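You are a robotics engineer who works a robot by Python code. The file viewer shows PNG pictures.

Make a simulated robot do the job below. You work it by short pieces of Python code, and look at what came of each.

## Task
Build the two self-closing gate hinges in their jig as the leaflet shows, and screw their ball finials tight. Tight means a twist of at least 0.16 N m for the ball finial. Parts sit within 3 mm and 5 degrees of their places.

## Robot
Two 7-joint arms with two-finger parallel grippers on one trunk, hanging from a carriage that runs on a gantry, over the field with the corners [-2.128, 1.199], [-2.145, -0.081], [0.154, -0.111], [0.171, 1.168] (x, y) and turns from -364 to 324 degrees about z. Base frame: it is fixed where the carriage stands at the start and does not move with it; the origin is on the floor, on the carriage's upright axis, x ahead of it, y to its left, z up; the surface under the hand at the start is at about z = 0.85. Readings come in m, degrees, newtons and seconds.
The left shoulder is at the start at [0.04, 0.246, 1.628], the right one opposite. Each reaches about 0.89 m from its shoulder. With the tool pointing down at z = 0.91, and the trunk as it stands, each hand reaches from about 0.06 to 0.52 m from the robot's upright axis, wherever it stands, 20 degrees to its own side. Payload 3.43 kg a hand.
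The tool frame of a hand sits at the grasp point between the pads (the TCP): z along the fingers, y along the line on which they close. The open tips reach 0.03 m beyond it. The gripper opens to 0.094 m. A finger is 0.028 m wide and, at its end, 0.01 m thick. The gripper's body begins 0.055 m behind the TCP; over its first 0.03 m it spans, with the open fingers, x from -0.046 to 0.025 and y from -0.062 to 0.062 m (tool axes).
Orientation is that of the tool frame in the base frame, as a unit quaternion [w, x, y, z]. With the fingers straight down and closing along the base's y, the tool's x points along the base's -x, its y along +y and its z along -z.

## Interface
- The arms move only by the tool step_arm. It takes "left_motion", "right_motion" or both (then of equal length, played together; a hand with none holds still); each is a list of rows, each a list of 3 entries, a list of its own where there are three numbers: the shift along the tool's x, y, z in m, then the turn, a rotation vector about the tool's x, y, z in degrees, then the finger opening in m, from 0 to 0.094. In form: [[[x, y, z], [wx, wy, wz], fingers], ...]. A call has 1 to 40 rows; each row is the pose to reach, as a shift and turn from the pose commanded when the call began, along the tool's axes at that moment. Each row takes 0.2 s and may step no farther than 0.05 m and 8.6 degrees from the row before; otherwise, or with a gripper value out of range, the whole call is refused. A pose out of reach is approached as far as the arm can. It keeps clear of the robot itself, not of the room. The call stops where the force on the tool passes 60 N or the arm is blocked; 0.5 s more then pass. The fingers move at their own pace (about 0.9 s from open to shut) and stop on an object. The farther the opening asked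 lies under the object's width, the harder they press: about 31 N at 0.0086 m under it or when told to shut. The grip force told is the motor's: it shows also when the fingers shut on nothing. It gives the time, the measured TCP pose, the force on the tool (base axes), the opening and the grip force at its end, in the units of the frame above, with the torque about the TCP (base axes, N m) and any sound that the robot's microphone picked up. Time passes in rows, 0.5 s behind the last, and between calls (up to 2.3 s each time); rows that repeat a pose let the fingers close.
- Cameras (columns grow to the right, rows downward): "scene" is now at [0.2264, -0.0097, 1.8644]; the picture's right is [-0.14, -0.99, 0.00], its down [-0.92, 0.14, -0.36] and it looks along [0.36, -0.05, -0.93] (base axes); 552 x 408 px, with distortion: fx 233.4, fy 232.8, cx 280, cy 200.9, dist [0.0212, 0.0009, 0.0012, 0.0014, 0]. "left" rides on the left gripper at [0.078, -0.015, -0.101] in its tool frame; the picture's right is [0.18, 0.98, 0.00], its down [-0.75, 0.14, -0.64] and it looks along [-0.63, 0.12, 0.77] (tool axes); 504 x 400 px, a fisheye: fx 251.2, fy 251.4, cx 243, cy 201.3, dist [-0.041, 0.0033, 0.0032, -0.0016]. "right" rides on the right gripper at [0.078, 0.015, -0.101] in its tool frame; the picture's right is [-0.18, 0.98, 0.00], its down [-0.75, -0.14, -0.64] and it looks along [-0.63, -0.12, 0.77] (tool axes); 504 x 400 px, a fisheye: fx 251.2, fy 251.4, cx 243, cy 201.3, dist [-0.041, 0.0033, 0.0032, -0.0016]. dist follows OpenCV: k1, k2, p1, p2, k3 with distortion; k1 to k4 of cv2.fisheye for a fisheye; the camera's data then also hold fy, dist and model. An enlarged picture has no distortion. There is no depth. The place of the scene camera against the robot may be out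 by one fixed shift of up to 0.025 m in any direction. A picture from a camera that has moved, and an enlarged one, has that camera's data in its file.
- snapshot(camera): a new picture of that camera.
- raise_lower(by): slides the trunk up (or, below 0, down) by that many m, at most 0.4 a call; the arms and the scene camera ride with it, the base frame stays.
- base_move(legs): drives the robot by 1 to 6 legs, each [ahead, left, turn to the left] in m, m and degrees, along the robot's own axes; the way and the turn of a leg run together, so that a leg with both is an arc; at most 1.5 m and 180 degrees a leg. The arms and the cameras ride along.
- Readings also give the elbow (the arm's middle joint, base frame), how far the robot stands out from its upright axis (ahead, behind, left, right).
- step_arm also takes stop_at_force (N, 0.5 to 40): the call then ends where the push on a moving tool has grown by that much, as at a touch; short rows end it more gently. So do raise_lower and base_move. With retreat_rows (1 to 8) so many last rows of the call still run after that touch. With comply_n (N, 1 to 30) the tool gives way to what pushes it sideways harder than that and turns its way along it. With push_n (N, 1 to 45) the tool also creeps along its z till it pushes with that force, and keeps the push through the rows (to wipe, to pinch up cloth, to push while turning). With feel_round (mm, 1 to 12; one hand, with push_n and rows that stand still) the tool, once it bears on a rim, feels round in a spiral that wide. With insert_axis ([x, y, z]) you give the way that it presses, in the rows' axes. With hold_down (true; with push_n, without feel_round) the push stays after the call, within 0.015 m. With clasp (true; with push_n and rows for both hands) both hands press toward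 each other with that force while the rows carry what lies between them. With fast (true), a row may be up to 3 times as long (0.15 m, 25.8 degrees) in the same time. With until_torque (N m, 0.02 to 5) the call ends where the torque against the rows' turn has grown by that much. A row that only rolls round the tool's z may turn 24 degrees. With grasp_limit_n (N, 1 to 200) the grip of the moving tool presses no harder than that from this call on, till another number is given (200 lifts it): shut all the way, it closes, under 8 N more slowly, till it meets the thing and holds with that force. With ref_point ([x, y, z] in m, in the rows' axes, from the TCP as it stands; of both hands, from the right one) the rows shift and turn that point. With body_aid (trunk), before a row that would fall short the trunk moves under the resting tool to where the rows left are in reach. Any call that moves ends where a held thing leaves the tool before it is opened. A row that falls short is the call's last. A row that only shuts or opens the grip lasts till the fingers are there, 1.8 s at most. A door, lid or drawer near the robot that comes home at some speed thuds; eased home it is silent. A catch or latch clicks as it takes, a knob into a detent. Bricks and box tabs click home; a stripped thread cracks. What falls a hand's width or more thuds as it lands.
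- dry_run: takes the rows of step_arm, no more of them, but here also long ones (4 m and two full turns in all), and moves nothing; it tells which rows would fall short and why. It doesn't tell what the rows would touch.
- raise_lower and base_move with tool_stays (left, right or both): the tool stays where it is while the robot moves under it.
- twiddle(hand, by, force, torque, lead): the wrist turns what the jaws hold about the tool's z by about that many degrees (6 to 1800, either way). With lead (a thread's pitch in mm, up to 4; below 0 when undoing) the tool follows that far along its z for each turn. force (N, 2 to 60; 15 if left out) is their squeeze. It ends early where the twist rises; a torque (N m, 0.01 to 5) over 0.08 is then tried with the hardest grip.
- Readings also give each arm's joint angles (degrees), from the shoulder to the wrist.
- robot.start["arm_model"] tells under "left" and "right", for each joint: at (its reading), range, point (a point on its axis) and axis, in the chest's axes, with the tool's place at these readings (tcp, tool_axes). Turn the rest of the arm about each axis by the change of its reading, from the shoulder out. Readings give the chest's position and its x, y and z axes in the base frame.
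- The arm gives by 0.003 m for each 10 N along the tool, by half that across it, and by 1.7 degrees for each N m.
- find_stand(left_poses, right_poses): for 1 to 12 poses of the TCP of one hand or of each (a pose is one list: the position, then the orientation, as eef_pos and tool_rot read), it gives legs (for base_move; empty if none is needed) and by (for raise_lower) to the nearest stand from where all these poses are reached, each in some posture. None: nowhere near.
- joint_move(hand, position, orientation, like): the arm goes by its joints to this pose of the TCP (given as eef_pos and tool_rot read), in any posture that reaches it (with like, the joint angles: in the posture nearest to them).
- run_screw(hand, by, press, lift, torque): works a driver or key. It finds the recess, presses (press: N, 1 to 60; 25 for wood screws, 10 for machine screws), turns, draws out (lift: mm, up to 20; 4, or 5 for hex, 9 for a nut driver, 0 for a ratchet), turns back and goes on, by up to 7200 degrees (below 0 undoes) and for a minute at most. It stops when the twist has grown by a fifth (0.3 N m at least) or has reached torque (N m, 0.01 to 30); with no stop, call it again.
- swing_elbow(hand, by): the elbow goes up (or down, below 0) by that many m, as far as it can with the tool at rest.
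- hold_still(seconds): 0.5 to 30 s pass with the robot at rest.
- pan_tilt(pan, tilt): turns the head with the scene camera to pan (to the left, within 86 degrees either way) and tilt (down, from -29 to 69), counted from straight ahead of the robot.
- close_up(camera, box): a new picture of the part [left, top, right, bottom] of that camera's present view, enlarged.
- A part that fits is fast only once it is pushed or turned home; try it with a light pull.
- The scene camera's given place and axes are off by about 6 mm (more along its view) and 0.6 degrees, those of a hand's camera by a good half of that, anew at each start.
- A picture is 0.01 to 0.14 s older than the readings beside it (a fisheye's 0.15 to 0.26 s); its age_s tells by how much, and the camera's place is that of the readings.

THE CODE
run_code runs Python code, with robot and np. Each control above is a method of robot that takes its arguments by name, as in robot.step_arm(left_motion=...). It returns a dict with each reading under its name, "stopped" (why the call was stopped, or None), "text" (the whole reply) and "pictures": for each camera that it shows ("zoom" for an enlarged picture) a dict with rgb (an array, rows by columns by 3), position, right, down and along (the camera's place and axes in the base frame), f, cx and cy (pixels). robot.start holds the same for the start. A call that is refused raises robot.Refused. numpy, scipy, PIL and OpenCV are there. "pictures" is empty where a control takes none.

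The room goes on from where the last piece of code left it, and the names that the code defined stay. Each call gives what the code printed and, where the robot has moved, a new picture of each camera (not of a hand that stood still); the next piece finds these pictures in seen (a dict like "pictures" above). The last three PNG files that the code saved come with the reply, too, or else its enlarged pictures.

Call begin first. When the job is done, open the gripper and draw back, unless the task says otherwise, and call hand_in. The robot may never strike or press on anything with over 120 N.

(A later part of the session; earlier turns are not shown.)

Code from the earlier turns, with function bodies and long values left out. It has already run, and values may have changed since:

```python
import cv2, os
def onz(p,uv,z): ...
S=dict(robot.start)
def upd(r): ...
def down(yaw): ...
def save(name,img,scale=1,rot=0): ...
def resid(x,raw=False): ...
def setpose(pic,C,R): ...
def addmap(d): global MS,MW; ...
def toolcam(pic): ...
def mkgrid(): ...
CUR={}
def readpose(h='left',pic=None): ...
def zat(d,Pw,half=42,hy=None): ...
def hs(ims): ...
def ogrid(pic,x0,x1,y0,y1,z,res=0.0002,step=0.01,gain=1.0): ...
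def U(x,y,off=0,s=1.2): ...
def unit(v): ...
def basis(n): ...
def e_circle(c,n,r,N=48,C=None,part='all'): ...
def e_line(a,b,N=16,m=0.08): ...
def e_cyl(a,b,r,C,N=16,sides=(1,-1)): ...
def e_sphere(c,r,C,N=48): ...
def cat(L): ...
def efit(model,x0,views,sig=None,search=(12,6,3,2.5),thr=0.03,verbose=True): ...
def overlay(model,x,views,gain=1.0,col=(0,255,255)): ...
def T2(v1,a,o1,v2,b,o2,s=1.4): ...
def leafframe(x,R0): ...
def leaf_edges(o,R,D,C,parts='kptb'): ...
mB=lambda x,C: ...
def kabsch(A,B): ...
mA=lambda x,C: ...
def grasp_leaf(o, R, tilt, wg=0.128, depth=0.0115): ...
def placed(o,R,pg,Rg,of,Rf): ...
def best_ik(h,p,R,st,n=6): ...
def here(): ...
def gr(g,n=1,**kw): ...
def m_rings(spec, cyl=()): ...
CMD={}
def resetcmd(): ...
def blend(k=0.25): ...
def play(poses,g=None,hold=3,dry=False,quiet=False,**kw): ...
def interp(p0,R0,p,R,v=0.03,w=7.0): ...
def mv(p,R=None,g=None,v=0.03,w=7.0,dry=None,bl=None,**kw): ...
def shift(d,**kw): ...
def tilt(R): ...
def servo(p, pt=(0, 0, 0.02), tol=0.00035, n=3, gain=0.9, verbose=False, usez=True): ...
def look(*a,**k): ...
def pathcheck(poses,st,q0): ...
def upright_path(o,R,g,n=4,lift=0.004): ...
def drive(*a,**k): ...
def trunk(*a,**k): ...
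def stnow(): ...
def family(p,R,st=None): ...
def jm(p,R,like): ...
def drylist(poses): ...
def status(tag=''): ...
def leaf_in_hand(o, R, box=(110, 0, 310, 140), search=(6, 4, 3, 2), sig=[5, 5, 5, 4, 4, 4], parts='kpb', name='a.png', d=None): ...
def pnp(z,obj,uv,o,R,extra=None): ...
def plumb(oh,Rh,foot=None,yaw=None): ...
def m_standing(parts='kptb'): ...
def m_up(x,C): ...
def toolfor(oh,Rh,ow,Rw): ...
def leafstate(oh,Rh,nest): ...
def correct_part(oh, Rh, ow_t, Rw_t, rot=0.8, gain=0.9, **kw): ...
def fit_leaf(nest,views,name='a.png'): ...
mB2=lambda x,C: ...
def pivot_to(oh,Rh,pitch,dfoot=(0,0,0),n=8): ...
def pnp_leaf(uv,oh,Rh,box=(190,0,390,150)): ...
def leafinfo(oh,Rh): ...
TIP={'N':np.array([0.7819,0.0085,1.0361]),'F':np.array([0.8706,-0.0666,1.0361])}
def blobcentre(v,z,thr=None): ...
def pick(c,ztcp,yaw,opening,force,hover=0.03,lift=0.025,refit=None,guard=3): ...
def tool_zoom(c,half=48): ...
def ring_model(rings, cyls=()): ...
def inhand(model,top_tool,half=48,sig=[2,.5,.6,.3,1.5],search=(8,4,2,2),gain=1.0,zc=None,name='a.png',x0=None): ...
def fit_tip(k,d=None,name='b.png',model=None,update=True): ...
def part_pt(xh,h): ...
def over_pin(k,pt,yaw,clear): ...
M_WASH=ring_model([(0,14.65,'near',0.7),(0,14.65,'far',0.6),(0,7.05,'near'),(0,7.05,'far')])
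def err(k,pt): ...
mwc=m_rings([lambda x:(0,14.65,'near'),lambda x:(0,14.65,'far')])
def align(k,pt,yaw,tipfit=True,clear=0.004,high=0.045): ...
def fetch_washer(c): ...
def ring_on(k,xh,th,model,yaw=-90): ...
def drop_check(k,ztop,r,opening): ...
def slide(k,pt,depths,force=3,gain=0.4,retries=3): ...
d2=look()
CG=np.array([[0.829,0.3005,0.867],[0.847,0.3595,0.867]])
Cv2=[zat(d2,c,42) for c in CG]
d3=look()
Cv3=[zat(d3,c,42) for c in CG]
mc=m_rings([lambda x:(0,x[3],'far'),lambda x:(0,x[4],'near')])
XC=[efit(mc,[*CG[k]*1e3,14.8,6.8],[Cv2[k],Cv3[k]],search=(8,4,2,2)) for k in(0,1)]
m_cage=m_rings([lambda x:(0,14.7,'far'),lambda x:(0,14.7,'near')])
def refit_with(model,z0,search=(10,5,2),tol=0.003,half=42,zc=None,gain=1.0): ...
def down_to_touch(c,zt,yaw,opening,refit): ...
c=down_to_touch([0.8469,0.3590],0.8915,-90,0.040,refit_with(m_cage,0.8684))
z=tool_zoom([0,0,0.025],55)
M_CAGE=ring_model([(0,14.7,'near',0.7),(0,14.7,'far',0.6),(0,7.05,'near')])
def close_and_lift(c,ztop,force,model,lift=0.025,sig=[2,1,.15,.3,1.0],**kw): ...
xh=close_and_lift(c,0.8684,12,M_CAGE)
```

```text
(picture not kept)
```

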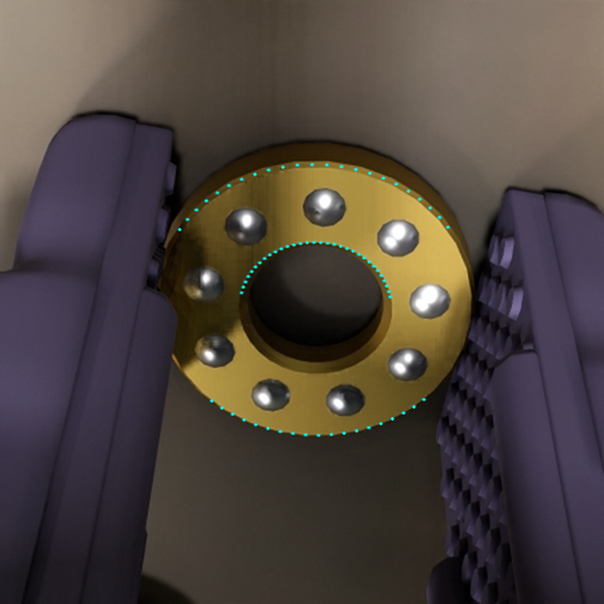

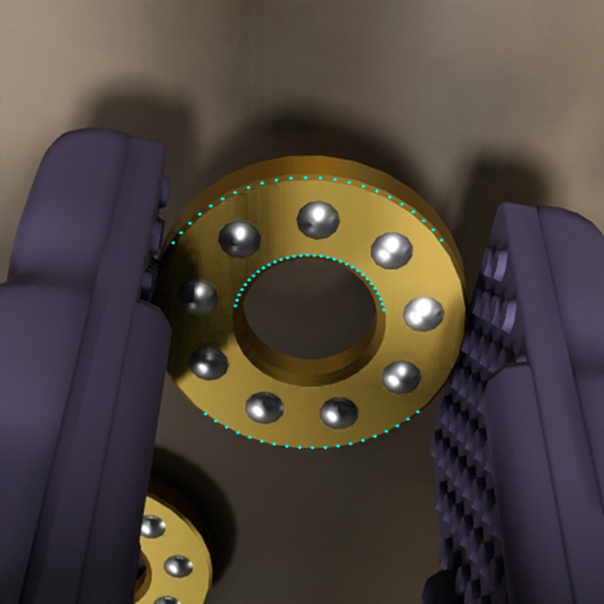

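```python
mv([*CMD['p'][:2],1.115],down(-90),quiet=True)
if ring_on('F',xh,4.5,M_CAGE):
    os.replace('a.png','c.png'); drop_check('F',0.916,14.7,0.04)
```

```text
fit [ 870.71  -66.71 1036.08] sd [0.02 0.03 0.05] n 48 / 48 med px 0.39 inl 1.00
tip shift [ 0.02 -0.06 -0.02]
  part-tip [-0.15 -0.07 15.03] n 323
  part-tip [ 0.21 -0.01  8.83] n 311
  part-tip [ 0.24 -0.53  4.72] n 297
  part-tip [ 0.24 -0.53  4.72] n 297
  part-tip [-0.38 -0.19 -8.33] n 277
  part-tip [ -0.27   0.07 -19.7 ] n 265
  part-tip [ -0.05   0.84 -45.85] n 235
  part-tip [  0.14   0.34 -75.13] n 192
slid F [0.5, -0.5, 0.4] T [0.02, 0.02, 0.01] gap 0.029 ff 11.5 p [0.871, -0.0659, 0.9892] q [43, 52, -55, 37, -65, -12, 44] 
fit [ 0.2   0.24 23.61 -0.07  0.81] sd [0.06 0.02 0.1  0.19 0.2 ] n 53 / 74 med px 0.16 inl 0.70
grip F [-0.9, 0.6, -0.1] T [-0.03, -0.01, 0.0] gap 0.0402 ff 0.0 p [0.871, -0.0658, 0.9892] q [43, 52, -55, 37, -65, -12, 44] 
fit [870.52 -67.2  915.7 ] sd [0.02 0.06 0.16] n 40 / 48 med px 0.13 inl 1.00
at 472 s; pictures: scene, left, c.png, z.png, a.png
```

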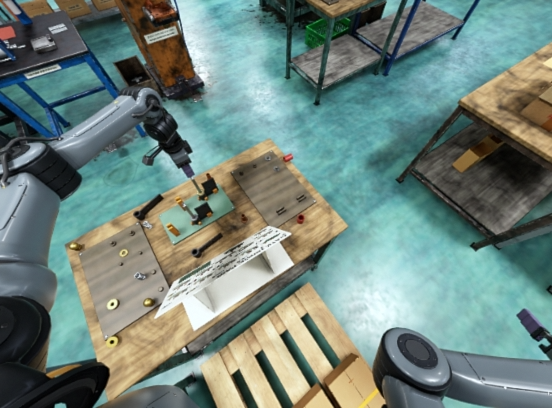

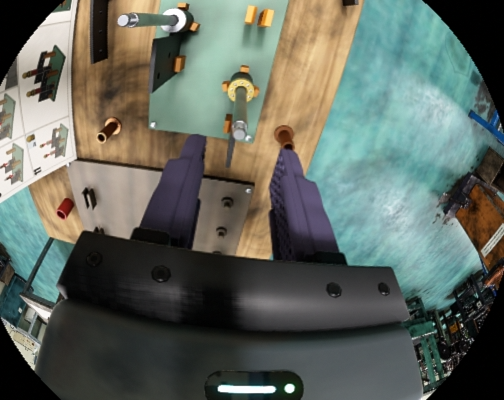

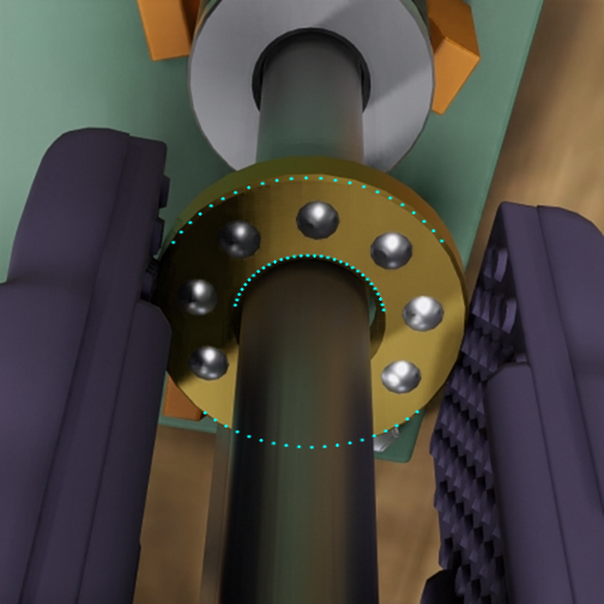

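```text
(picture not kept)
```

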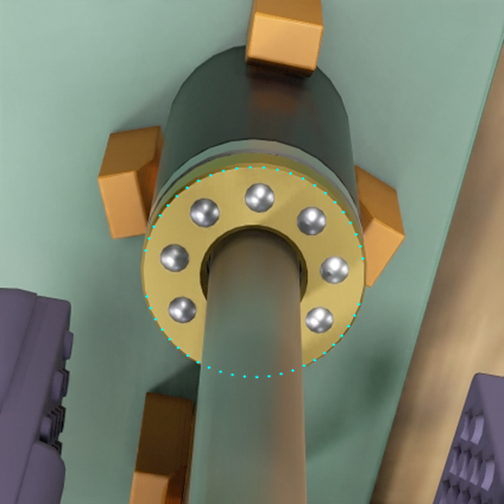

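```python
mv([0.829,0.301,1.11],down(-70),quiet=True)
c=down_to_touch([0.8288,0.3011],0.8919,-70,0.040,refit_with(m_cage,0.8684))
assert abs(CUR['p'][2]-0.8919)<0.0013
xh=close_and_lift(c,0.8684,12,M_CAGE); os.remove('b.png')
```

```text
fit [828.84 300.95 868.36] sd [0.03 0.03 0.05] n 48 / 48 med px 1.19 inl 0.48
  err [-0.29  0.3   0.14] z [ 0.002   0.0037 -1.    ] n 72
  err [-1.    0.81 -1.48] z [ 0.002   0.0043 -1.    ] n 32
  err [-0.17 -0.01 -0.5 ] z [ 0.0016  0.0042 -1.    ] n 28
mv F [0.0, -0.9, -0.5] T [-0.04, -0.01, 0.06] gap 0.0402 ff 0.0 p [0.8286, 0.3037, 0.8924] q [10, 76, -94, 62, -6, 14, 90] STOP stopped in row 10 (left hand): the force on the tool changed by as much as was asked; the comma
look n 22 med 0.11 corr [ 0.69 -0.87  0.67 -0.07  0.03  0.1 ] sig [0.29 0.35 0.32] p [0.8295 0.3016 0.893 ] z [ 0.0017  0.0044 -1.    ] yaw -69.71
off [0.71 0.71]
grip F [-0.3, -0.3, 0.4] T [0.01, 0.01, 0.05] gap 0.0289 ff 11.5 p [0.8283, 0.304, 0.8924] q [10, 76, -94, 62, -6, 15, 90] 
[-0.6159 -0.2305 24.2264]
fit [-0.83  0.31 24.15  0.05 -0.14] sd [0.09 0.03 0.14 0.24 0.21] n 70 / 74 med px 0.27 inl 0.71
mv F [0.9, 0.0, -0.1] T [-0.01, 0.04, 0.03] gap 0.0289 ff 11.8 p [0.8276, 0.3021, 0.9164] q [10, 81, -94, 68, -7, 13, 90] 
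fit [-0.82  0.31 24.09  0.36 -0.06] sd [0.09 0.02 0.14 0.25 0.27] n 69 / 74 med px 0.45 inl 0.72
at 487 s; pictures: scene, left, c.png, z.png, a.png
```

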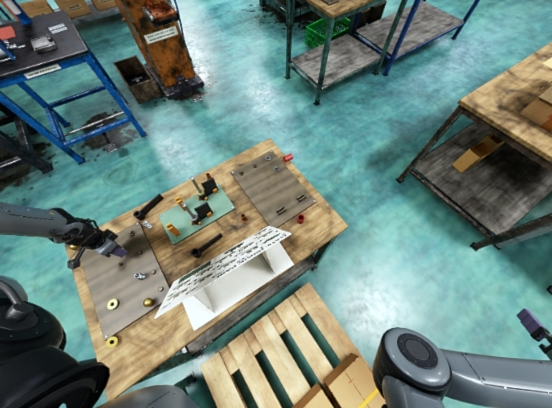

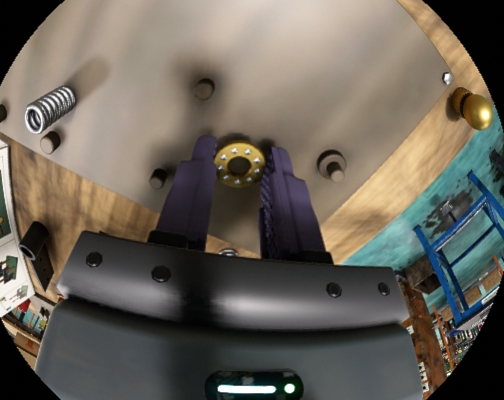

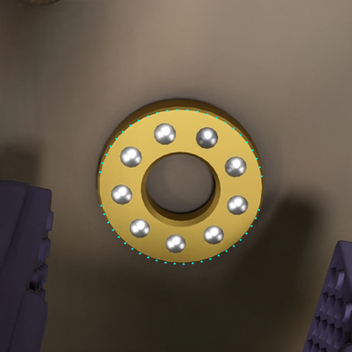

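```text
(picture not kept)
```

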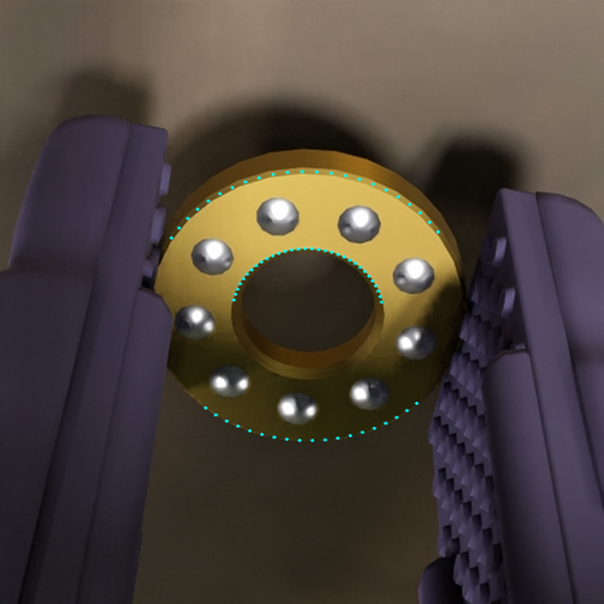

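```python
mv([*CMD['p'][:2],1.115],down(-90),quiet=True)
if ring_on('N',xh,4.5,M_CAGE):
    drop_check('N',0.9157,14.7,0.04); os.remove('b.png')
```

```text
fit [ 781.98    8.52 1036.09] sd [0.02 0.03 0.05] n 48 / 48 med px 0.41 inl 1.00
tip shift [ 0.02 -0.16 -0.01]
  part-tip [-0.83  0.56 14.2 ] n 425
  part-tip [ 0.    0.15 10.05] n 421
  part-tip [ 0.17 -1.22  4.02] n 422
  part-tip [-0.07  0.65  4.33] n 417
  part-tip [0.18 0.28 4.31] n 415
  part-tip [0.18 0.28 4.31] n 415
  part-tip [ 0.06  0.09 -7.85] n 407
  part-tip [ -0.53   0.19 -19.28] n 396
  part-tip [  0.22   0.44 -45.73] n 351
  part-tip [  0.47  -0.1  -74.86] n 283
slid F [-0.2, 0.2, 0.6] T [-0.04, 0.04, 0.01] gap 0.0289 ff 11.3 p [0.7827, 0.0096, 0.99] q [20, 71, -51, 80, -58, -12, 68] 
fit [-0.73  0.29 24.04 -0.1   0.35] sd [0.06 0.02 0.1  0.19 0.21] n 53 / 74 med px 0.21 inl 0.75
grip F [0.2, -0.6, 0.1] T [0.02, 0.01, 0.02] gap 0.0397 ff 0.1 p [0.7827, 0.0095, 0.99] q [20, 71, -51, 80, -58, -12, 68] 
fit [782.47   7.88 915.96] sd [0.02 0.06 0.16] n 40 / 48 med px 0.15 inl 0.97
at 510 s; pictures: scene, left, z.png, a.png
```

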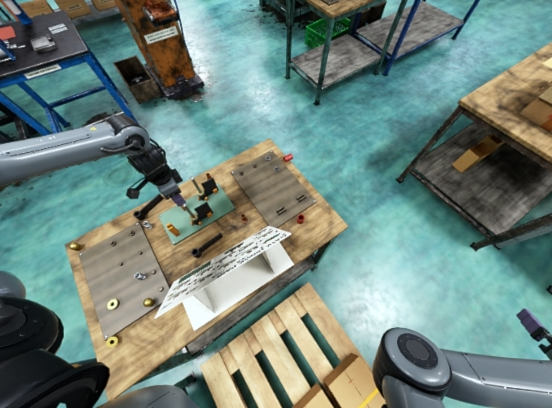

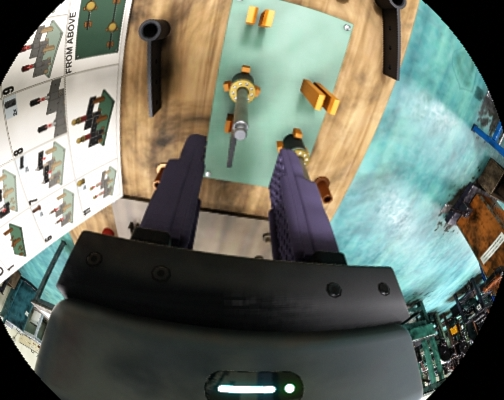

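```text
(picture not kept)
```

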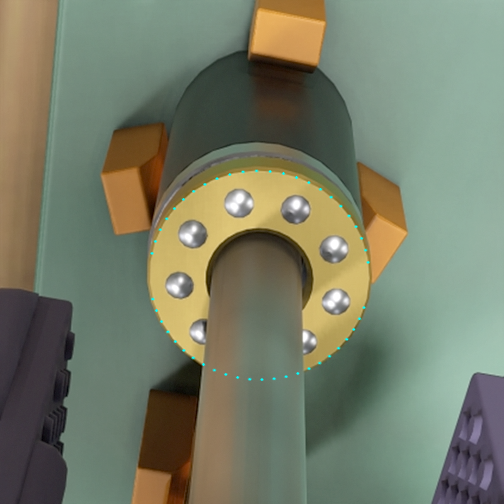

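```python
mv([0.80,0.05,1.13],down(-90),quiet=True)
drive(0.152,-0.098,-88); assert not S['stopped']
trunk(1.57); assert not S['stopped']
def fetch_washer(c,zc=1.44):
    mv([c[0],c[1],1.12],down(-90),g=0.042,quiet=True)
    trunk(zc); assert not S['stopped']
    G=pick(c,0.8966,-90,0.042,12,hover=0.04,refit=refit_with(mwc,0.8756))
    tt=G['R'].T@(np.array([*G['c'],0.8756])-G['p']); print(tt*1e3)
    assert abs(G['gap']-0.0294)<0.001
    return inhand(M_WASH,tt,sig=[2,1,.1,.3,1.0])
xh=fetch_washer(np.array([0.8804,-0.4209]))
```

```text
stand [0.1552, -0.0985, -87.6] [0.155, -0.0984, 1.5312]
drive F [-0.5, -0.6, -0.1] T [-0.04, 0.02, 0.0] gap 0.0397 ff 0.1 p [0.7422, -0.3878, 1.1291] q [19, 93, -47, 100, -62, -2, 77] 
chest [0.1535, -0.0986, 1.5691]
trunk F [-0.2, 0.2, -0.1] T [0.0, 0.02, 0.03] gap 0.0397 ff 0.0 p [0.7429, -0.3884, 1.1687] q [20, 93, -47, 100, -62, -1, 78] 
chest [0.1534, -0.0986, 1.4405]
trunk F [0.3, 0.5, -0.7] T [0.0, 0.02, 0.01] gap 0.042 ff 0.1 p [0.8768, -0.4229, 0.991] q [33, 73, -46, 51, -72, -4, 59] 
fit [ 880.77 -420.48  875.63] sd [0.03 0.03 0.05] n 48 / 48 med px 0.89 inl 0.58
  err [ 0.01  0.23 -1.18] z [ 0.0033  0.0002 -1.    ] n 38
  err [ 0.58 -0.24 -0.43] z [ 0.003  -0.0004 -1.    ] n 33
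  err [ 0.48  1.21 -0.24] z [ 0.0034 -0.0008 -1.    ] n 32
  err [ 0.11 -0.47  0.62] z [ 0.0038 -0.0007 -1.    ] n 33
grip F [0.5, -0.2, -0.9] T [-0.01, -0.01, -0.01] gap 0.0294 ff 10.7 p [0.8804, -0.4192, 0.8982] q [42, 55, -57, 16, -63, 1, 42] 
look n 31 med 0.06 corr [ 0.53  0.74  0.01 -0.03 -0.01  0.05] sig [0.11 0.12 0.16] p [ 0.8814 -0.4189  0.8979] z [-0.0037 -0.0063 -1.    ] yaw -89.69
mv F [0.2, 0.2, 0.2] T [0.0, 0.03, -0.01] gap 0.0294 ff 10.7 p [0.8815, -0.4195, 0.9204] q [33, 60, -37, 28, -68, -11, 42] 
[-1.4461 -0.5582 22.3595]
fit [-1.42  0.21 22.28 -0.23 -0.84] sd [0.06 0.03 0.1  0.18 0.13] n 89 / 106 med px 0.91 inl 0.52
at 530 s; pictures: scene, right, left, c.png, z.png, a.png
```

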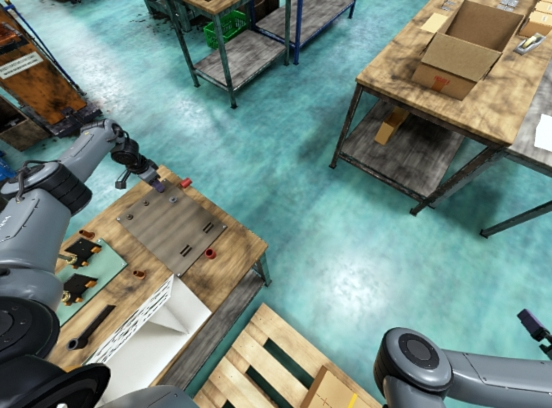

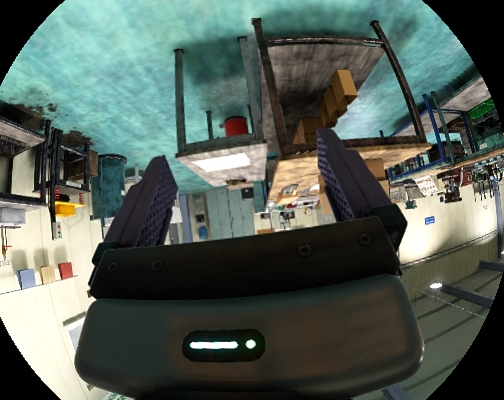

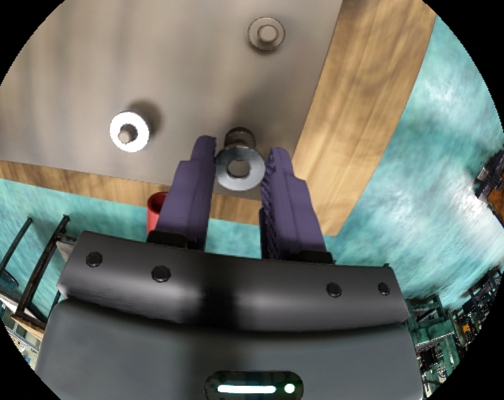

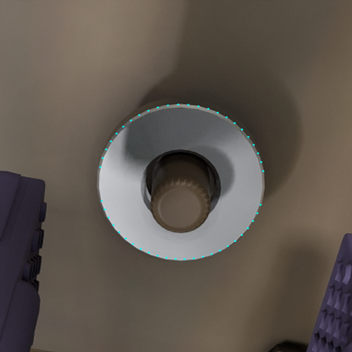

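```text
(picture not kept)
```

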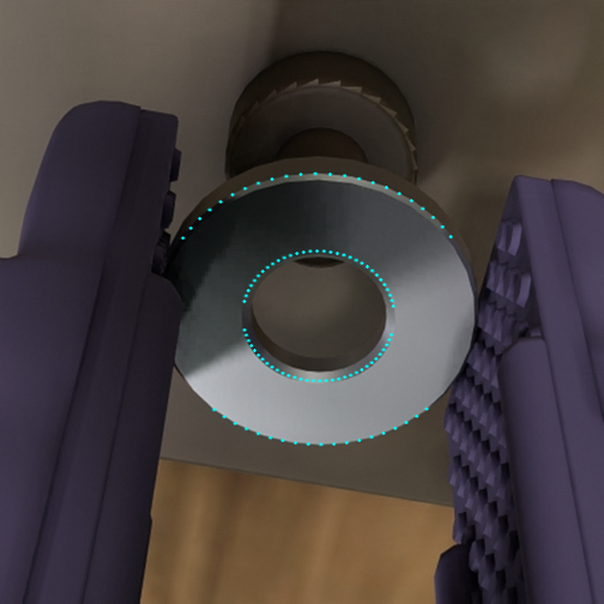

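```python
trunk(1.57); assert not S['stopped']
mv([*CMD['p'][:2],1.11],down(-90),quiet=True)
if ring_on('F',xh,3,M_WASH):
    drop_check('F',0.9189,14.65,0.04); os.remove('b.png')
```

```text
chest [0.1535, -0.0996, 1.5676]
trunk F [0.2, -0.1, 0.6] T [-0.01, 0.01, 0.02] gap 0.0294 ff 10.9 p [0.8822, -0.4212, 1.0486] q [33, 60, -36, 28, -68, -11, 41] 
fit [ 870.73  -66.68 1036.08] sd [0.02 0.03 0.05] n 48 / 48 med px 0.36 inl 1.00
tip shift [ 0.01  0.03 -0.02]
  part-tip [ 0.26  0.27 14.93] n 322
  part-tip [ 0.77 -0.54  9.86] n 309
  part-tip [-0.25  0.1   5.22] n 299
  part-tip [-0.25  0.1   5.22] n 299
  part-tip [-0.91  0.65 -8.41] n 280
  part-tip [ -0.53   0.39 -20.32] n 269
  part-tip [ -0.31   0.15 -44.85] n 246
  part-tip [ -0.44   0.2  -71.65] n 200
slid F [0.7, 0.8, -0.2] T [-0.04, 0.0, -0.05] gap 0.0294 ff 10.8 p [0.87, -0.0648, 0.9891] q [-12, 86, -86, 70, 8, 16, 90] 
fit [-1.62  0.24 22.22 -0.02  0.89] sd [0.06 0.02 0.1  0.19 0.19] n 64 / 106 med px 0.39 inl 0.67
grip F [-0.5, 0.5, 0.2] T [0.03, 0.02, 0.01] gap 0.04 ff 0.0 p [0.87, -0.0648, 0.9891] q [-12, 86, -86, 70, 8, 16, 90] 
fit [870.54 -65.72 923.23] sd [0.03 0.1  0.22] n 34 / 48 med px 0.40 inl 0.71
at 553 s; pictures: scene, right, left, z.png, a.png
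```

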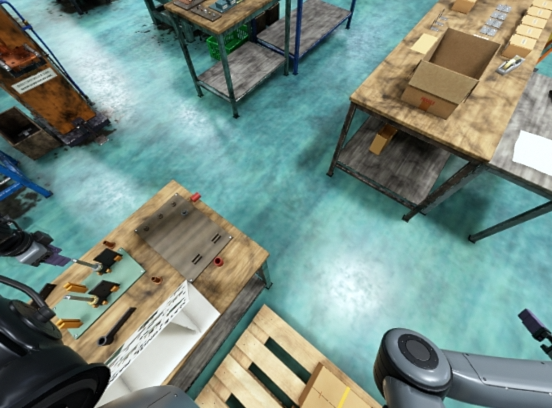

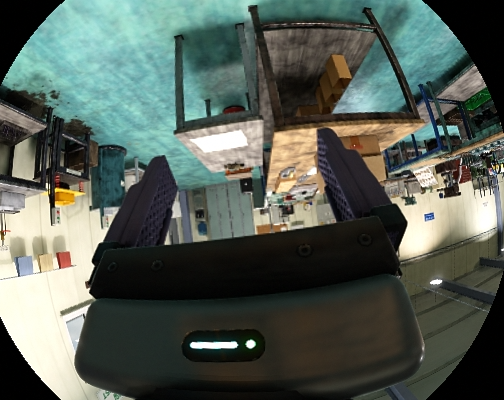

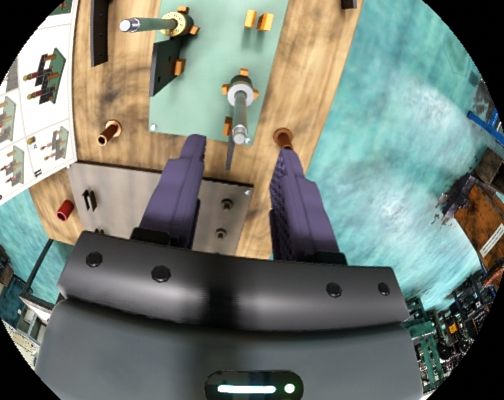

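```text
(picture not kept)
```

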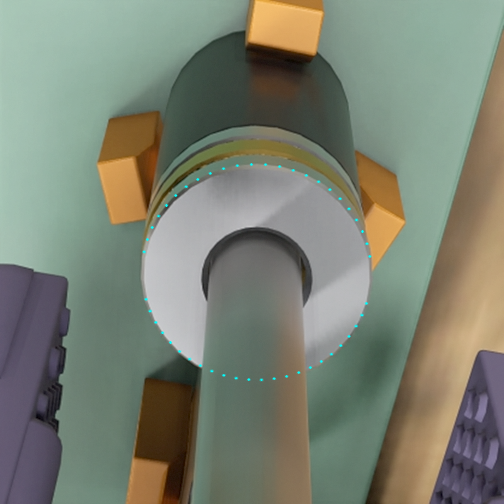

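```python
xh=fetch_washer(np.array([0.8054,-0.4199]),1.46)
assert abs(xh[4])<3
trunk(1.58); assert not S['stopped']
mv([*CMD['p'][:2],1.11],down(-90),quiet=True)
drive(0.152,-0.098,-78)
ok=ring_on('N',xh,3,M_WASH)
if ok:
    gr(0.04,n=3); d=look(); zN=zat(d,[*TIP['N'][:2],0.919],42); 
    shift([0,0,1.10-CMD['p'][2]],v=0.012,quiet=True)
    save('a.png',zN['rgb']); os.remove('b.png'); os.remove('c.png')
```

```text
chest [0.1535, -0.0996, 1.4592]
trunk F [0.0, 0.2, -0.4] T [0.02, -0.01, -0.02] gap 0.0422 ff 0.1 p [0.8068, -0.4191, 1.0128] q [7, 75, -20, 73, -74, -10, 73] 
fit [ 805.81 -419.21  875.64] sd [0.03 0.03 0.05] n 48 / 48 med px 0.84 inl 0.62
  err [ 0.63 -1.26  0.08] z [-0.0032 -0.0014 -1.    ] n 72
  err [ 0.08 -0.5  -0.18] z [-0.0027 -0.0018 -1.    ] n 73
  err [-0.08  0.63  0.06] z [-0.0034 -0.0019 -1.    ] n 37
  err [ 0.61 -0.2  -0.05] z [-0.003  -0.0017 -1.    ] n 37
  err [-0.26  0.54  0.01] z [-0.0034 -0.001  -1.    ] n 37
grip F [-0.4, 0.1, -0.3] T [0.01, 0.03, -0.01] gap 0.0295 ff 9.9 p [0.8065, -0.4206, 0.8969] q [16, 60, -29, 52, -64, -16, 57] 
look n 31 med 0.04 corr [-0.3   1.02  0.64 -0.07  0.02 -0.05] sig [0.15 0.08 0.07] p [ 0.8067 -0.4198  0.897 ] z [-0.0017 -0.001  -1.    ] yaw -90.25
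mv F [0.5, -0.1, -0.9] T [0.02, -0.01, 0.0] gap 0.0295 ff 9.8 p [0.8057, -0.4193, 0.9215] q [13, 64, -27, 58, -66, -15, 61] 
[ 0.6246 -0.8438 21.419 ]
fit [ 0.82 -0.57 21.41 -0.03 -0.94] sd [0.06 0.03 0.1  0.26 0.26] n 52 / 106 med px 1.14 inl 0.42
chest [0.154, -0.0995, 1.5798]
trunk F [-1.2, 0.8, -0.1] T [-0.01, 0.0, 0.04] gap 0.0295 ff 9.9 p [0.8057, -0.4197, 1.0419] q [13, 64, -27, 58, -66, -15, 61] 
stand [0.1507, -0.0993, -78.1] [0.1539, -0.0995, 1.5798]
drive F [-0.1, -0.5, -0.1] T [-0.03, 0.01, -0.04] gap 0.0295 ff 9.6 p [0.8505, -0.3044, 1.1092] q [8, 72, -22, 70, -72, -13, 71] 
fit [ 782.07    8.47 1036.08] sd [0.02 0.03 0.05] n 48 / 48 med px 0.37 inl 1.00
tip shift [ 0.09 -0.04 -0.02]
  part-tip [ 0.99  0.01 13.65] n 439
  part-tip [-0.88  0.11  8.7 ] n 439
  part-tip [0.1  0.91 4.8 ] n 438
  part-tip [-0.01  0.88  3.8 ] n 439
  part-tip [-0.68 -0.03  3.71] n 436
  part-tip [-0.68 -0.03  3.71] n 436
  part-tip [-0.17 -0.5  -7.28] n 426
  part-tip [ -0.53   0.54 -19.64] n 405
  part-tip [  0.78   0.03 -45.42] n 362
  part-tip [  0.37   0.05 -71.07] n 297
slid F [-1.2, 3.1, 0.6] T [0.04, 0.03, 0.0] gap 0.0295 ff 9.4 p [0.7814, 0.0088, 0.9903] q [-22, 88, -69, 85, 1, 3, 77] 
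fit [ 1.08 -0.23 21.4   0.04 -2.57] sd [0.07 0.03 0.1  0.26 0.45] n 29 / 106 med px 0.73 inl 0.59
grip F [-0.1, -0.2, 0.1] T [-0.01, 0.05, 0.0] gap 0.0405 ff 0.0 p [0.7819, 0.0073, 0.9884] q [-22, 88, -69, 85, 1, 4, 77] 
look n 276 med 0.08 corr [ 0.47 -0.3   0.8  -0.01  0.01 -0.03] sig [0.04 0.05 0.02] p [0.7833 0.0061 0.989 ] z [-0.  0. -1.] yaw -90.28
at 595 s; pictures: scene, right, left, z.png, a.png
```

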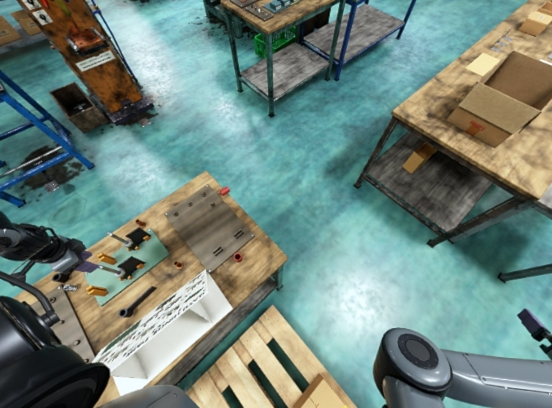

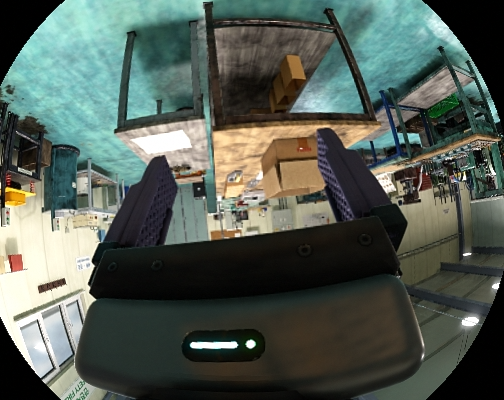

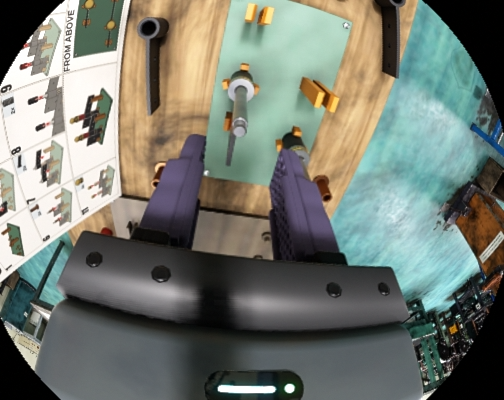

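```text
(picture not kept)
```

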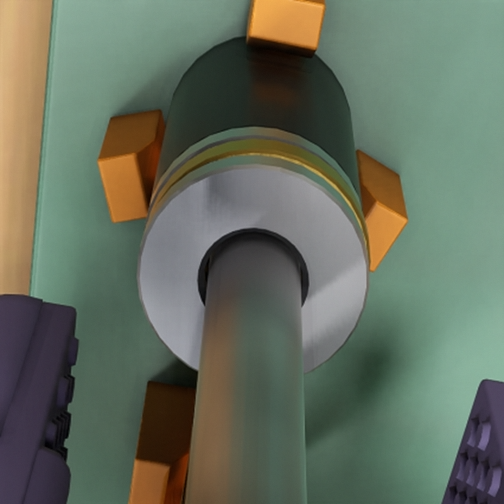

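```python
m_bush=m_rings([lambda x:(0,8.77,'all'),lambda x:(-42.86,14.52,'near')],[lambda x:(-25,-2,8.77)])
M_BUSH=ring_model([(0,8.77,'near',0.7),(0,8.77,'far',0.6),(42.86,14.52,'near',0.8)])
mv([0.678,-0.159,1.11],down(-90),g=0.032,quiet=True)
G=pick([0.6782,-0.1588],0.8965+0.015,-90,0.032,15,hover=0.05,refit=refit_with(m_bush,0.8965,half=50,zc=0.88))
tt=G['R'].T@(np.array([*G['c'],0.8965])-G['p']); tt[1]=0.0003; print(tt*1e3)
xh=inhand(M_BUSH,tt,sig=[2,.2,.2,.3,2.0],zc=tt+[0,0,0.02],gain=1.5)
```

```text
fit [ 679.26 -159.06  896.48] sd [0.02 0.03 0.05] n 88 / 92 med px 0.53 inl 0.81
  err [ 0.73 -2.29 -0.38] z [-0.0015  0.0017 -1.    ] n 172
  err [-0.26  0.02 -0.18] z [-0.0012  0.002  -1.    ] n 167
  err [-0.79  0.48  0.53] z [-0.0023  0.0024 -1.    ] n 126
  err [-0.03 -0.19  0.53] z [-0.0017  0.0031 -1.    ] n 124
grip F [-0.6, 0.0, -0.9] T [0.01, -0.01, 0.01] gap 0.0171 ff 14.2 p [0.6791, -0.1592, 0.9118] q [-15, 65, -43, 83, -30, -18, 68] 
look n 137 med 0.07 corr [ 0.09  0.7   0.79  0.04  0.04 -0.02] sig [0.07 0.06 0.06] p [ 0.6792 -0.1593  0.9126] z [-0.002   0.0031 -1.    ] yaw -89.77
mv F [0.1, -0.2, -1.1] T [0.0, -0.01, 0.0] gap 0.0171 ff 14.4 p [0.6791, -0.1584, 0.9362] q [-17, 70, -42, 89, -30, -18, 71] 
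[ 0.1555  0.3    16.1285]
fit [ 0.84  0.29 15.7  -0.42 -0.68] sd [0.08 0.03 0.14 0.07 0.06] n 63 / 67 med px 0.28 inl 0.75
at 610 s; pictures: scene, left, c.png, z.png, a.png
```

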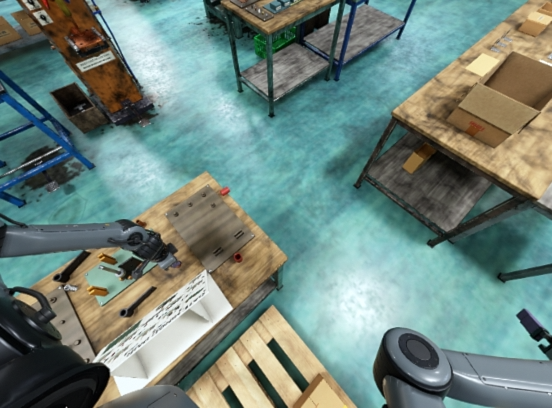

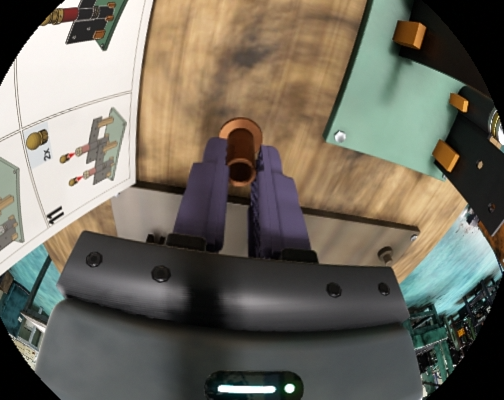

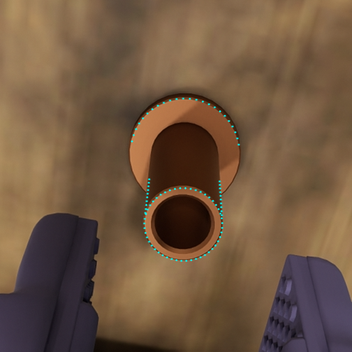

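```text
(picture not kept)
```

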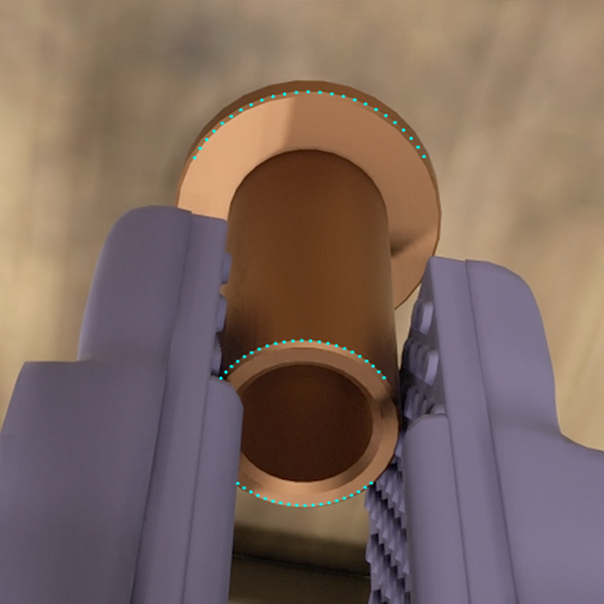

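```python
def tube_on(k,xh,length,depths,yaw=-90,high=0.055,force=3):
    pt=part_pt(xh,length)
    mv([*CMD['p'][:2],TIP[k][2]+pt[2]+high],down(yaw),quiet=True)
    e=align(k,pt,yaw,high=high); assert np.linalg.norm(e[:2])<0.0012
    return slide(k,pt,depths,force=force),pt
ok,pt=tube_on('F',xh,45,[0.008,0.020,0.045,0.075,0.1085])
z=tool_zoom(np.array(xh[:3])*1e-3+[0,0,0.025],48); save('a.png',z['rgb']); os.remove('b.png')
```

```text
fit [ 870.58  -66.6  1036.09] sd [0.02 0.03 0.05] n 48 / 48 med px 0.27 inl 1.00
tip shift [-0.14  0.09 -0.01]
  part-tip [-0.05  1.1  14.31] n 405
  part-tip [-0.1  -0.68  8.46] n 399
  part-tip [0.56 0.37 4.37] n 390
  part-tip [0.31 0.54 2.83] n 388
  part-tip [ 0.33 -0.78  2.72] n 388
  part-tip [ 0.33 -0.78  2.72] n 388
  part-tip [-0.44 -0.25 -6.89] n 374
  part-tip [ -0.33   0.12 -20.65] n 349
  part-tip [ -0.11  -0.18 -44.34] n 318
  part-tip [ -0.07   0.15 -74.5 ] n 284
  part-tip [  -0.26   -0.06 -109.34] n 238
slid F [-0.1, -0.5, -0.9] T [0.0, 0.01, -0.01] gap 0.0171 ff 13.7 p [0.8692, -0.0666, 0.987] q [-16, 82, -52, 67, -22, 14, 67]
at 631 s; pictures: scene, left, z.png, a.png
```

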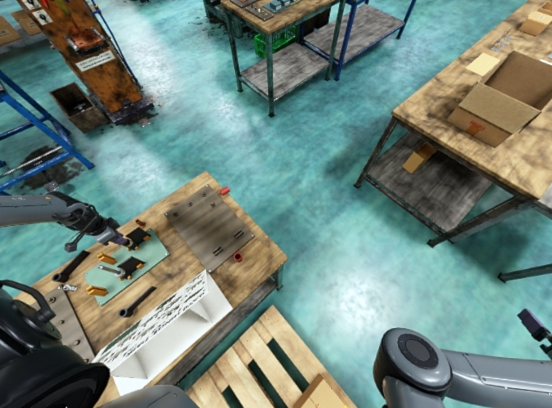

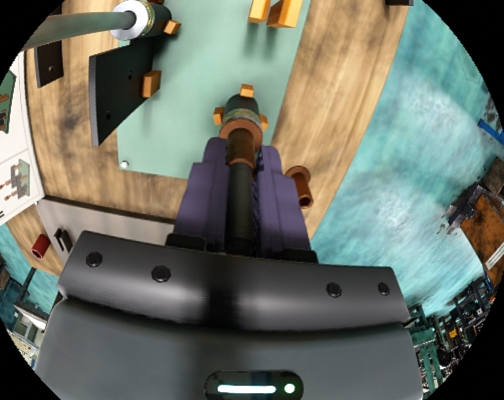

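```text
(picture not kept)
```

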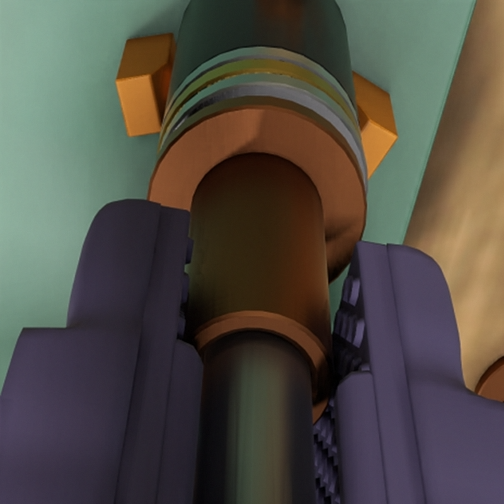

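```python
m_bush2=m_rings([lambda x:(0,8.77,'near'),lambda x:(-42.86,14.52,'near')],[lambda x:(-38,-2,8.77)])
def bush_check(k):
    gr(0.036,n=3); d=look(verbose=False); z=zat(d,[*TIP[k][:2],0.94],48)
    x=efit(m_bush2,[*TIP[k][:2]*1e3,964],[z],sig=[.4,.4,3],search=(8,4,2)); save('a.png',overlay(m_bush2,x,[z],gain=1.4),1.0); return d
d=bush_check('F'); zb=zat(d,[0.94,-0.137,0.875],42)
shift([0,0,1.10-CMD['p'][2]],v=0.012,quiet=True)
d=look(); zb2=zat(d,[0.94,-0.137,0.875],42); save('b.png',hs([zb['rgb'],zb2['rgb']]))
```

```text
grip F [-0.1, -0.6, -0.1] T [-0.03, 0.0, 0.03] gap 0.0359 ff 0.0 p [0.8692, -0.0666, 0.987] q [-16, 82, -52, 67, -22, 14, 67] 
fit [869.92 -65.24 967.82] sd [0.03 0.16 0.47] n 49 / 68 med px 0.50 inl 0.69
look n 419 med 0.10 corr [ 0.5  -0.87  0.29  0.02 -0.02  0.01] sig [0.04 0.04 0.03] p [ 0.8691 -0.0666  1.0989] z [-0.0005  0.0012 -1.    ] yaw -89.78
at 635 s; pictures: scene, left, a.png, z.png, b.png
```

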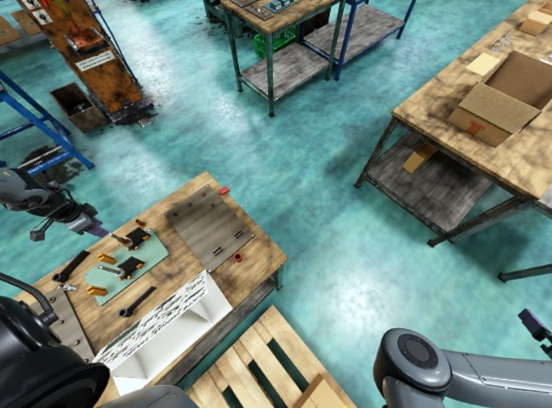

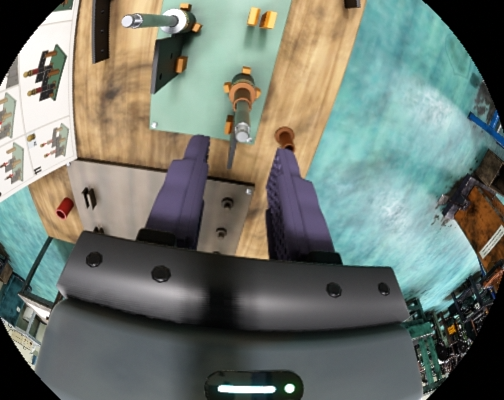

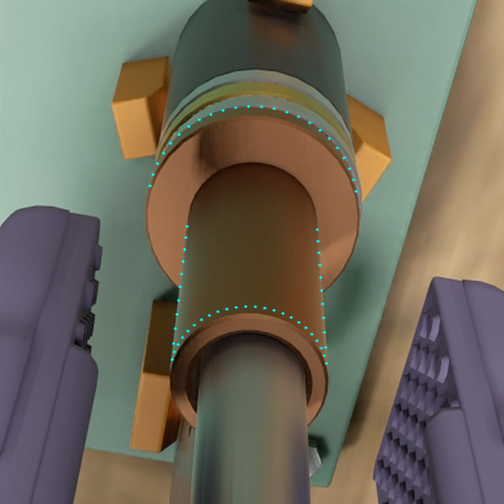

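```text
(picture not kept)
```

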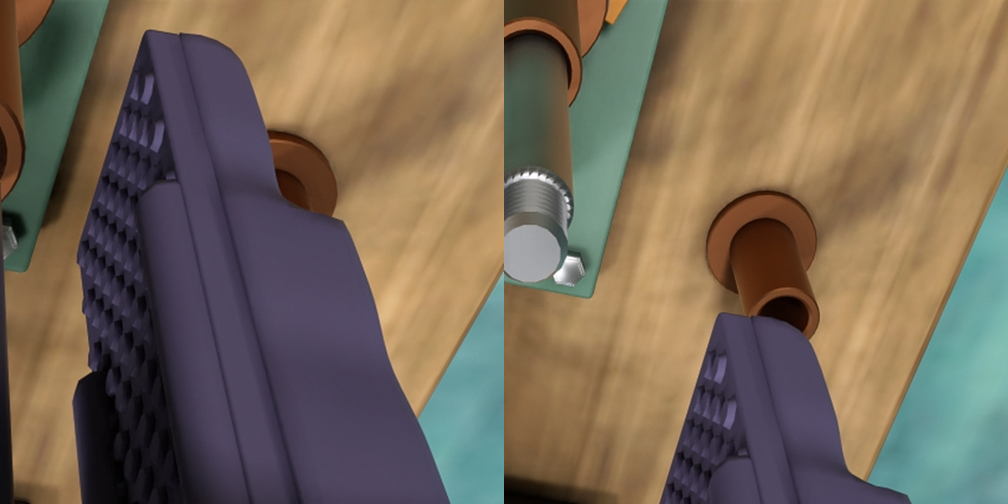

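```python
c=onz(zb2,(783-504,312),0.8965); print(c)
mv([c[0],c[1],1.13],down(160),g=0.032,quiet=True)
r=upd(robot.raise_lower(by=-0.10,tool_stays='left')); status(); resetcmd(); assert not S['stopped']
G=pick(c,0.8965+0.015,160,0.032,15,hover=0.05,refit=refit_with(m_bush,0.8965,half=50,zc=0.88))
tt=G['R'].T@(np.array([*G['c'],0.8965])-G['p']); tt[1]=0.0003; print(tt*1e3)
xh=inhand(M_BUSH,tt,sig=[2,.2,.2,.3,2.0],zc=tt+[0,0,0.02],gain=1.5)
```

```text
[ 0.947  -0.1347  0.8965]
 F [0.0, 0.2, 0.5] T [0.03, 0.0, 0.03] gap 0.0322 ff 0.1 p [0.9477, -0.1342, 1.1305] q [-30, 121, -56, 82, 0, 34, -15] 
fit [ 946.57 -136.55  896.48] sd [0.03 0.02 0.05] n 92 / 92 med px 0.58 inl 0.73
  err [ 2.08 -1.77  0.74] z [-0.0037  0.0015 -1.    ] n 179
  err [ 0.19  0.76 -0.28] z [-0.0045  0.0013 -1.    ] n 181
  err [-2.32 -0.   -0.71] z [-0.0032  0.0011 -1.    ] n 130
  err [-0.09 -0.61  0.14] z [-0.0022  0.0023 -1.    ] n 129
  err [0.01 0.01 0.13] z [-0.0023  0.0017 -1.    ] n 131
grip F [-0.1, 0.9, 0.3] T [0.02, 0.02, -0.01] gap 0.0171 ff 14.3 p [0.9457, -0.1362, 0.9115] q [14, 67, -50, 32, -52, 15, -72] 
look n 138 med 0.08 corr [ 0.39  0.08  0.75  0.03  0.   -0.05] sig [0.07 0.04 0.02] p [ 0.9458 -0.1371  0.912 ] z [-0.0026  0.0018 -1.    ] yaw 159.96
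mv F [0.0, 0.7, -0.3] T [-0.01, -0.02, -0.01] gap 0.0171 ff 14.3 p [0.9457, -0.1349, 0.9359] q [7, 73, -45, 42, -52, 14, -68] 
[ 0.5925  0.3    15.5473]
fit [ 0.13  0.38 16.08  0.1   0.12] sd [0.1  0.05 0.18 0.08 0.07] n 59 / 67 med px 0.36 inl 0.66
at 656 s; pictures: scene, right, left, c.png, z.png, a.png
```

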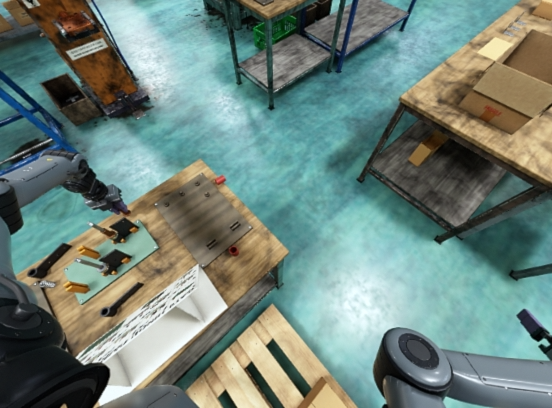

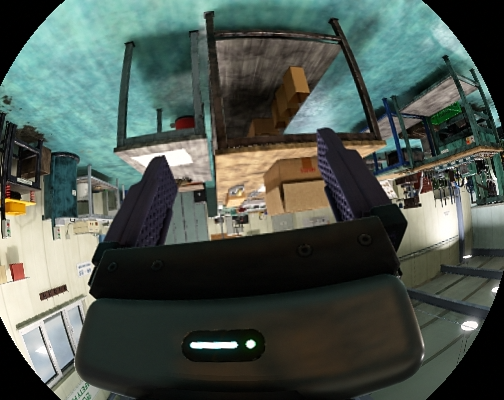

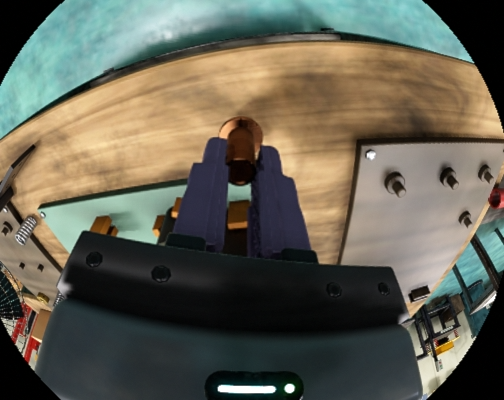

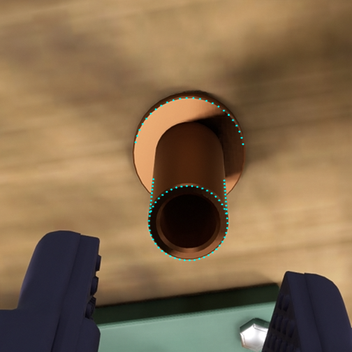

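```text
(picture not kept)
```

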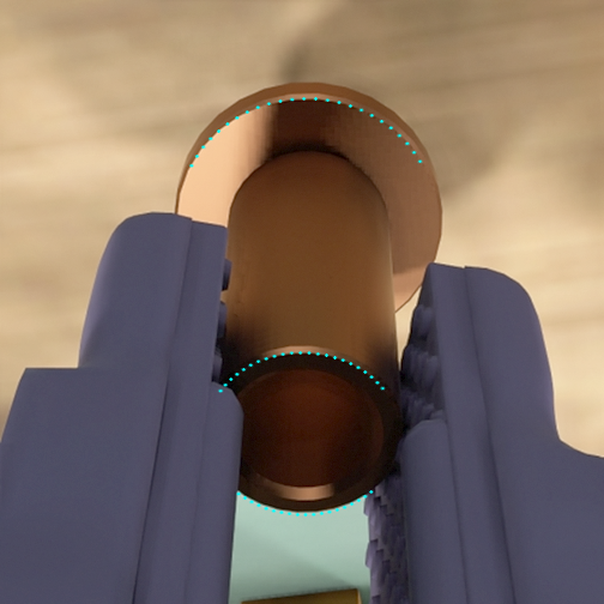

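```python
xh=np.array([0.55,0.35,15.7,0,0])
trunk(1.59); assert not S['stopped']
mv([*CMD['p'][:2],1.15],down(160),quiet=True)
mv([0.83,-0.05,1.155],down(-90),quiet=True)
ok,pt=tube_on('N',xh,45,[0.008,0.020,0.045,0.075,0.1085])
assert ok
d=bush_check('N')
shift([0,0,1.10-CMD['p'][2]],v=0.012,quiet=True); os.remove('b.png')
```

```text
chest [0.153, -0.0984, 1.587]
trunk F [0.3, 0.4, -1.2] T [0.0, -0.01, 0.0] gap 0.0171 ff 14.0 p [0.9459, -0.1361, 1.0443] q [6, 74, -45, 43, -51, 15, -66] 
fit [ 781.95    8.38 1036.09] sd [0.02 0.03 0.05] n 48 / 48 med px 0.30 inl 1.00
tip shift [-0.12 -0.09 -0.01]
  part-tip [ 0.21 -0.57 13.72] n 569
  part-tip [0.35 0.06 9.44] n 567
  part-tip [0.31 0.26 4.77] n 564
  part-tip [0.31 0.26 4.77] n 564
  part-tip [ 0.49  0.57 -8.81] n 537
  part-tip [ -0.29  -0.29 -19.94] n 524
  part-tip [  0.05  -0.17 -44.13] n 490
  part-tip [  0.2   -0.1  -75.94] n 427
  part-tip [   0.5    -0.4  -107.74] n 334
slid F [0.2, 0.1, -0.5] T [-0.03, 0.02, -0.01] gap 0.017 ff 14.0 p [0.7811, 0.0076, 0.989] q [11, 87, -104, 83, 3, 3, 79] 
grip F [-0.6, 0.6, -0.5] T [0.04, 0.0, -0.01] gap 0.0362 ff 0.0 p [0.7811, 0.0077, 0.989] q [11, 87, -104, 83, 3, 3, 79] 
fit [781.33   9.74 968.21] sd [0.03 0.15 0.42] n 53 / 68 med px 0.64 inl 0.62
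at 685 s; pictures: scene, right, left, z.png, a.png
```

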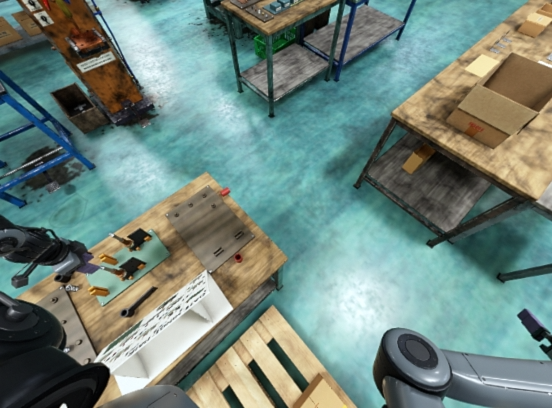

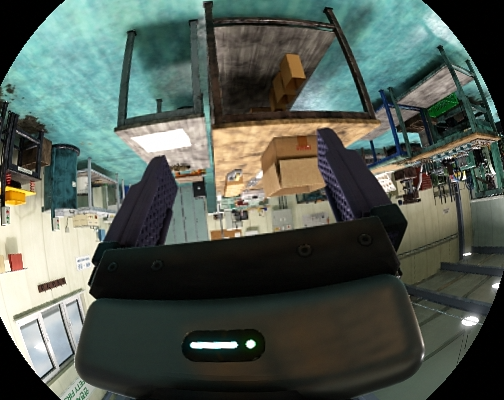

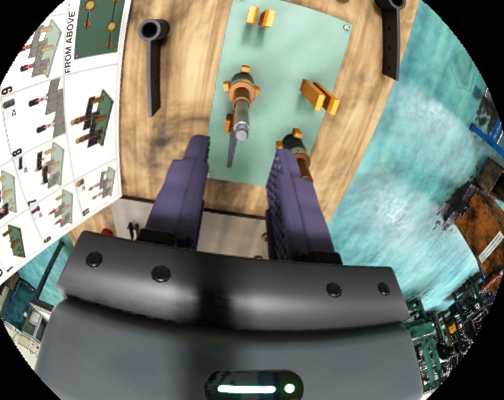

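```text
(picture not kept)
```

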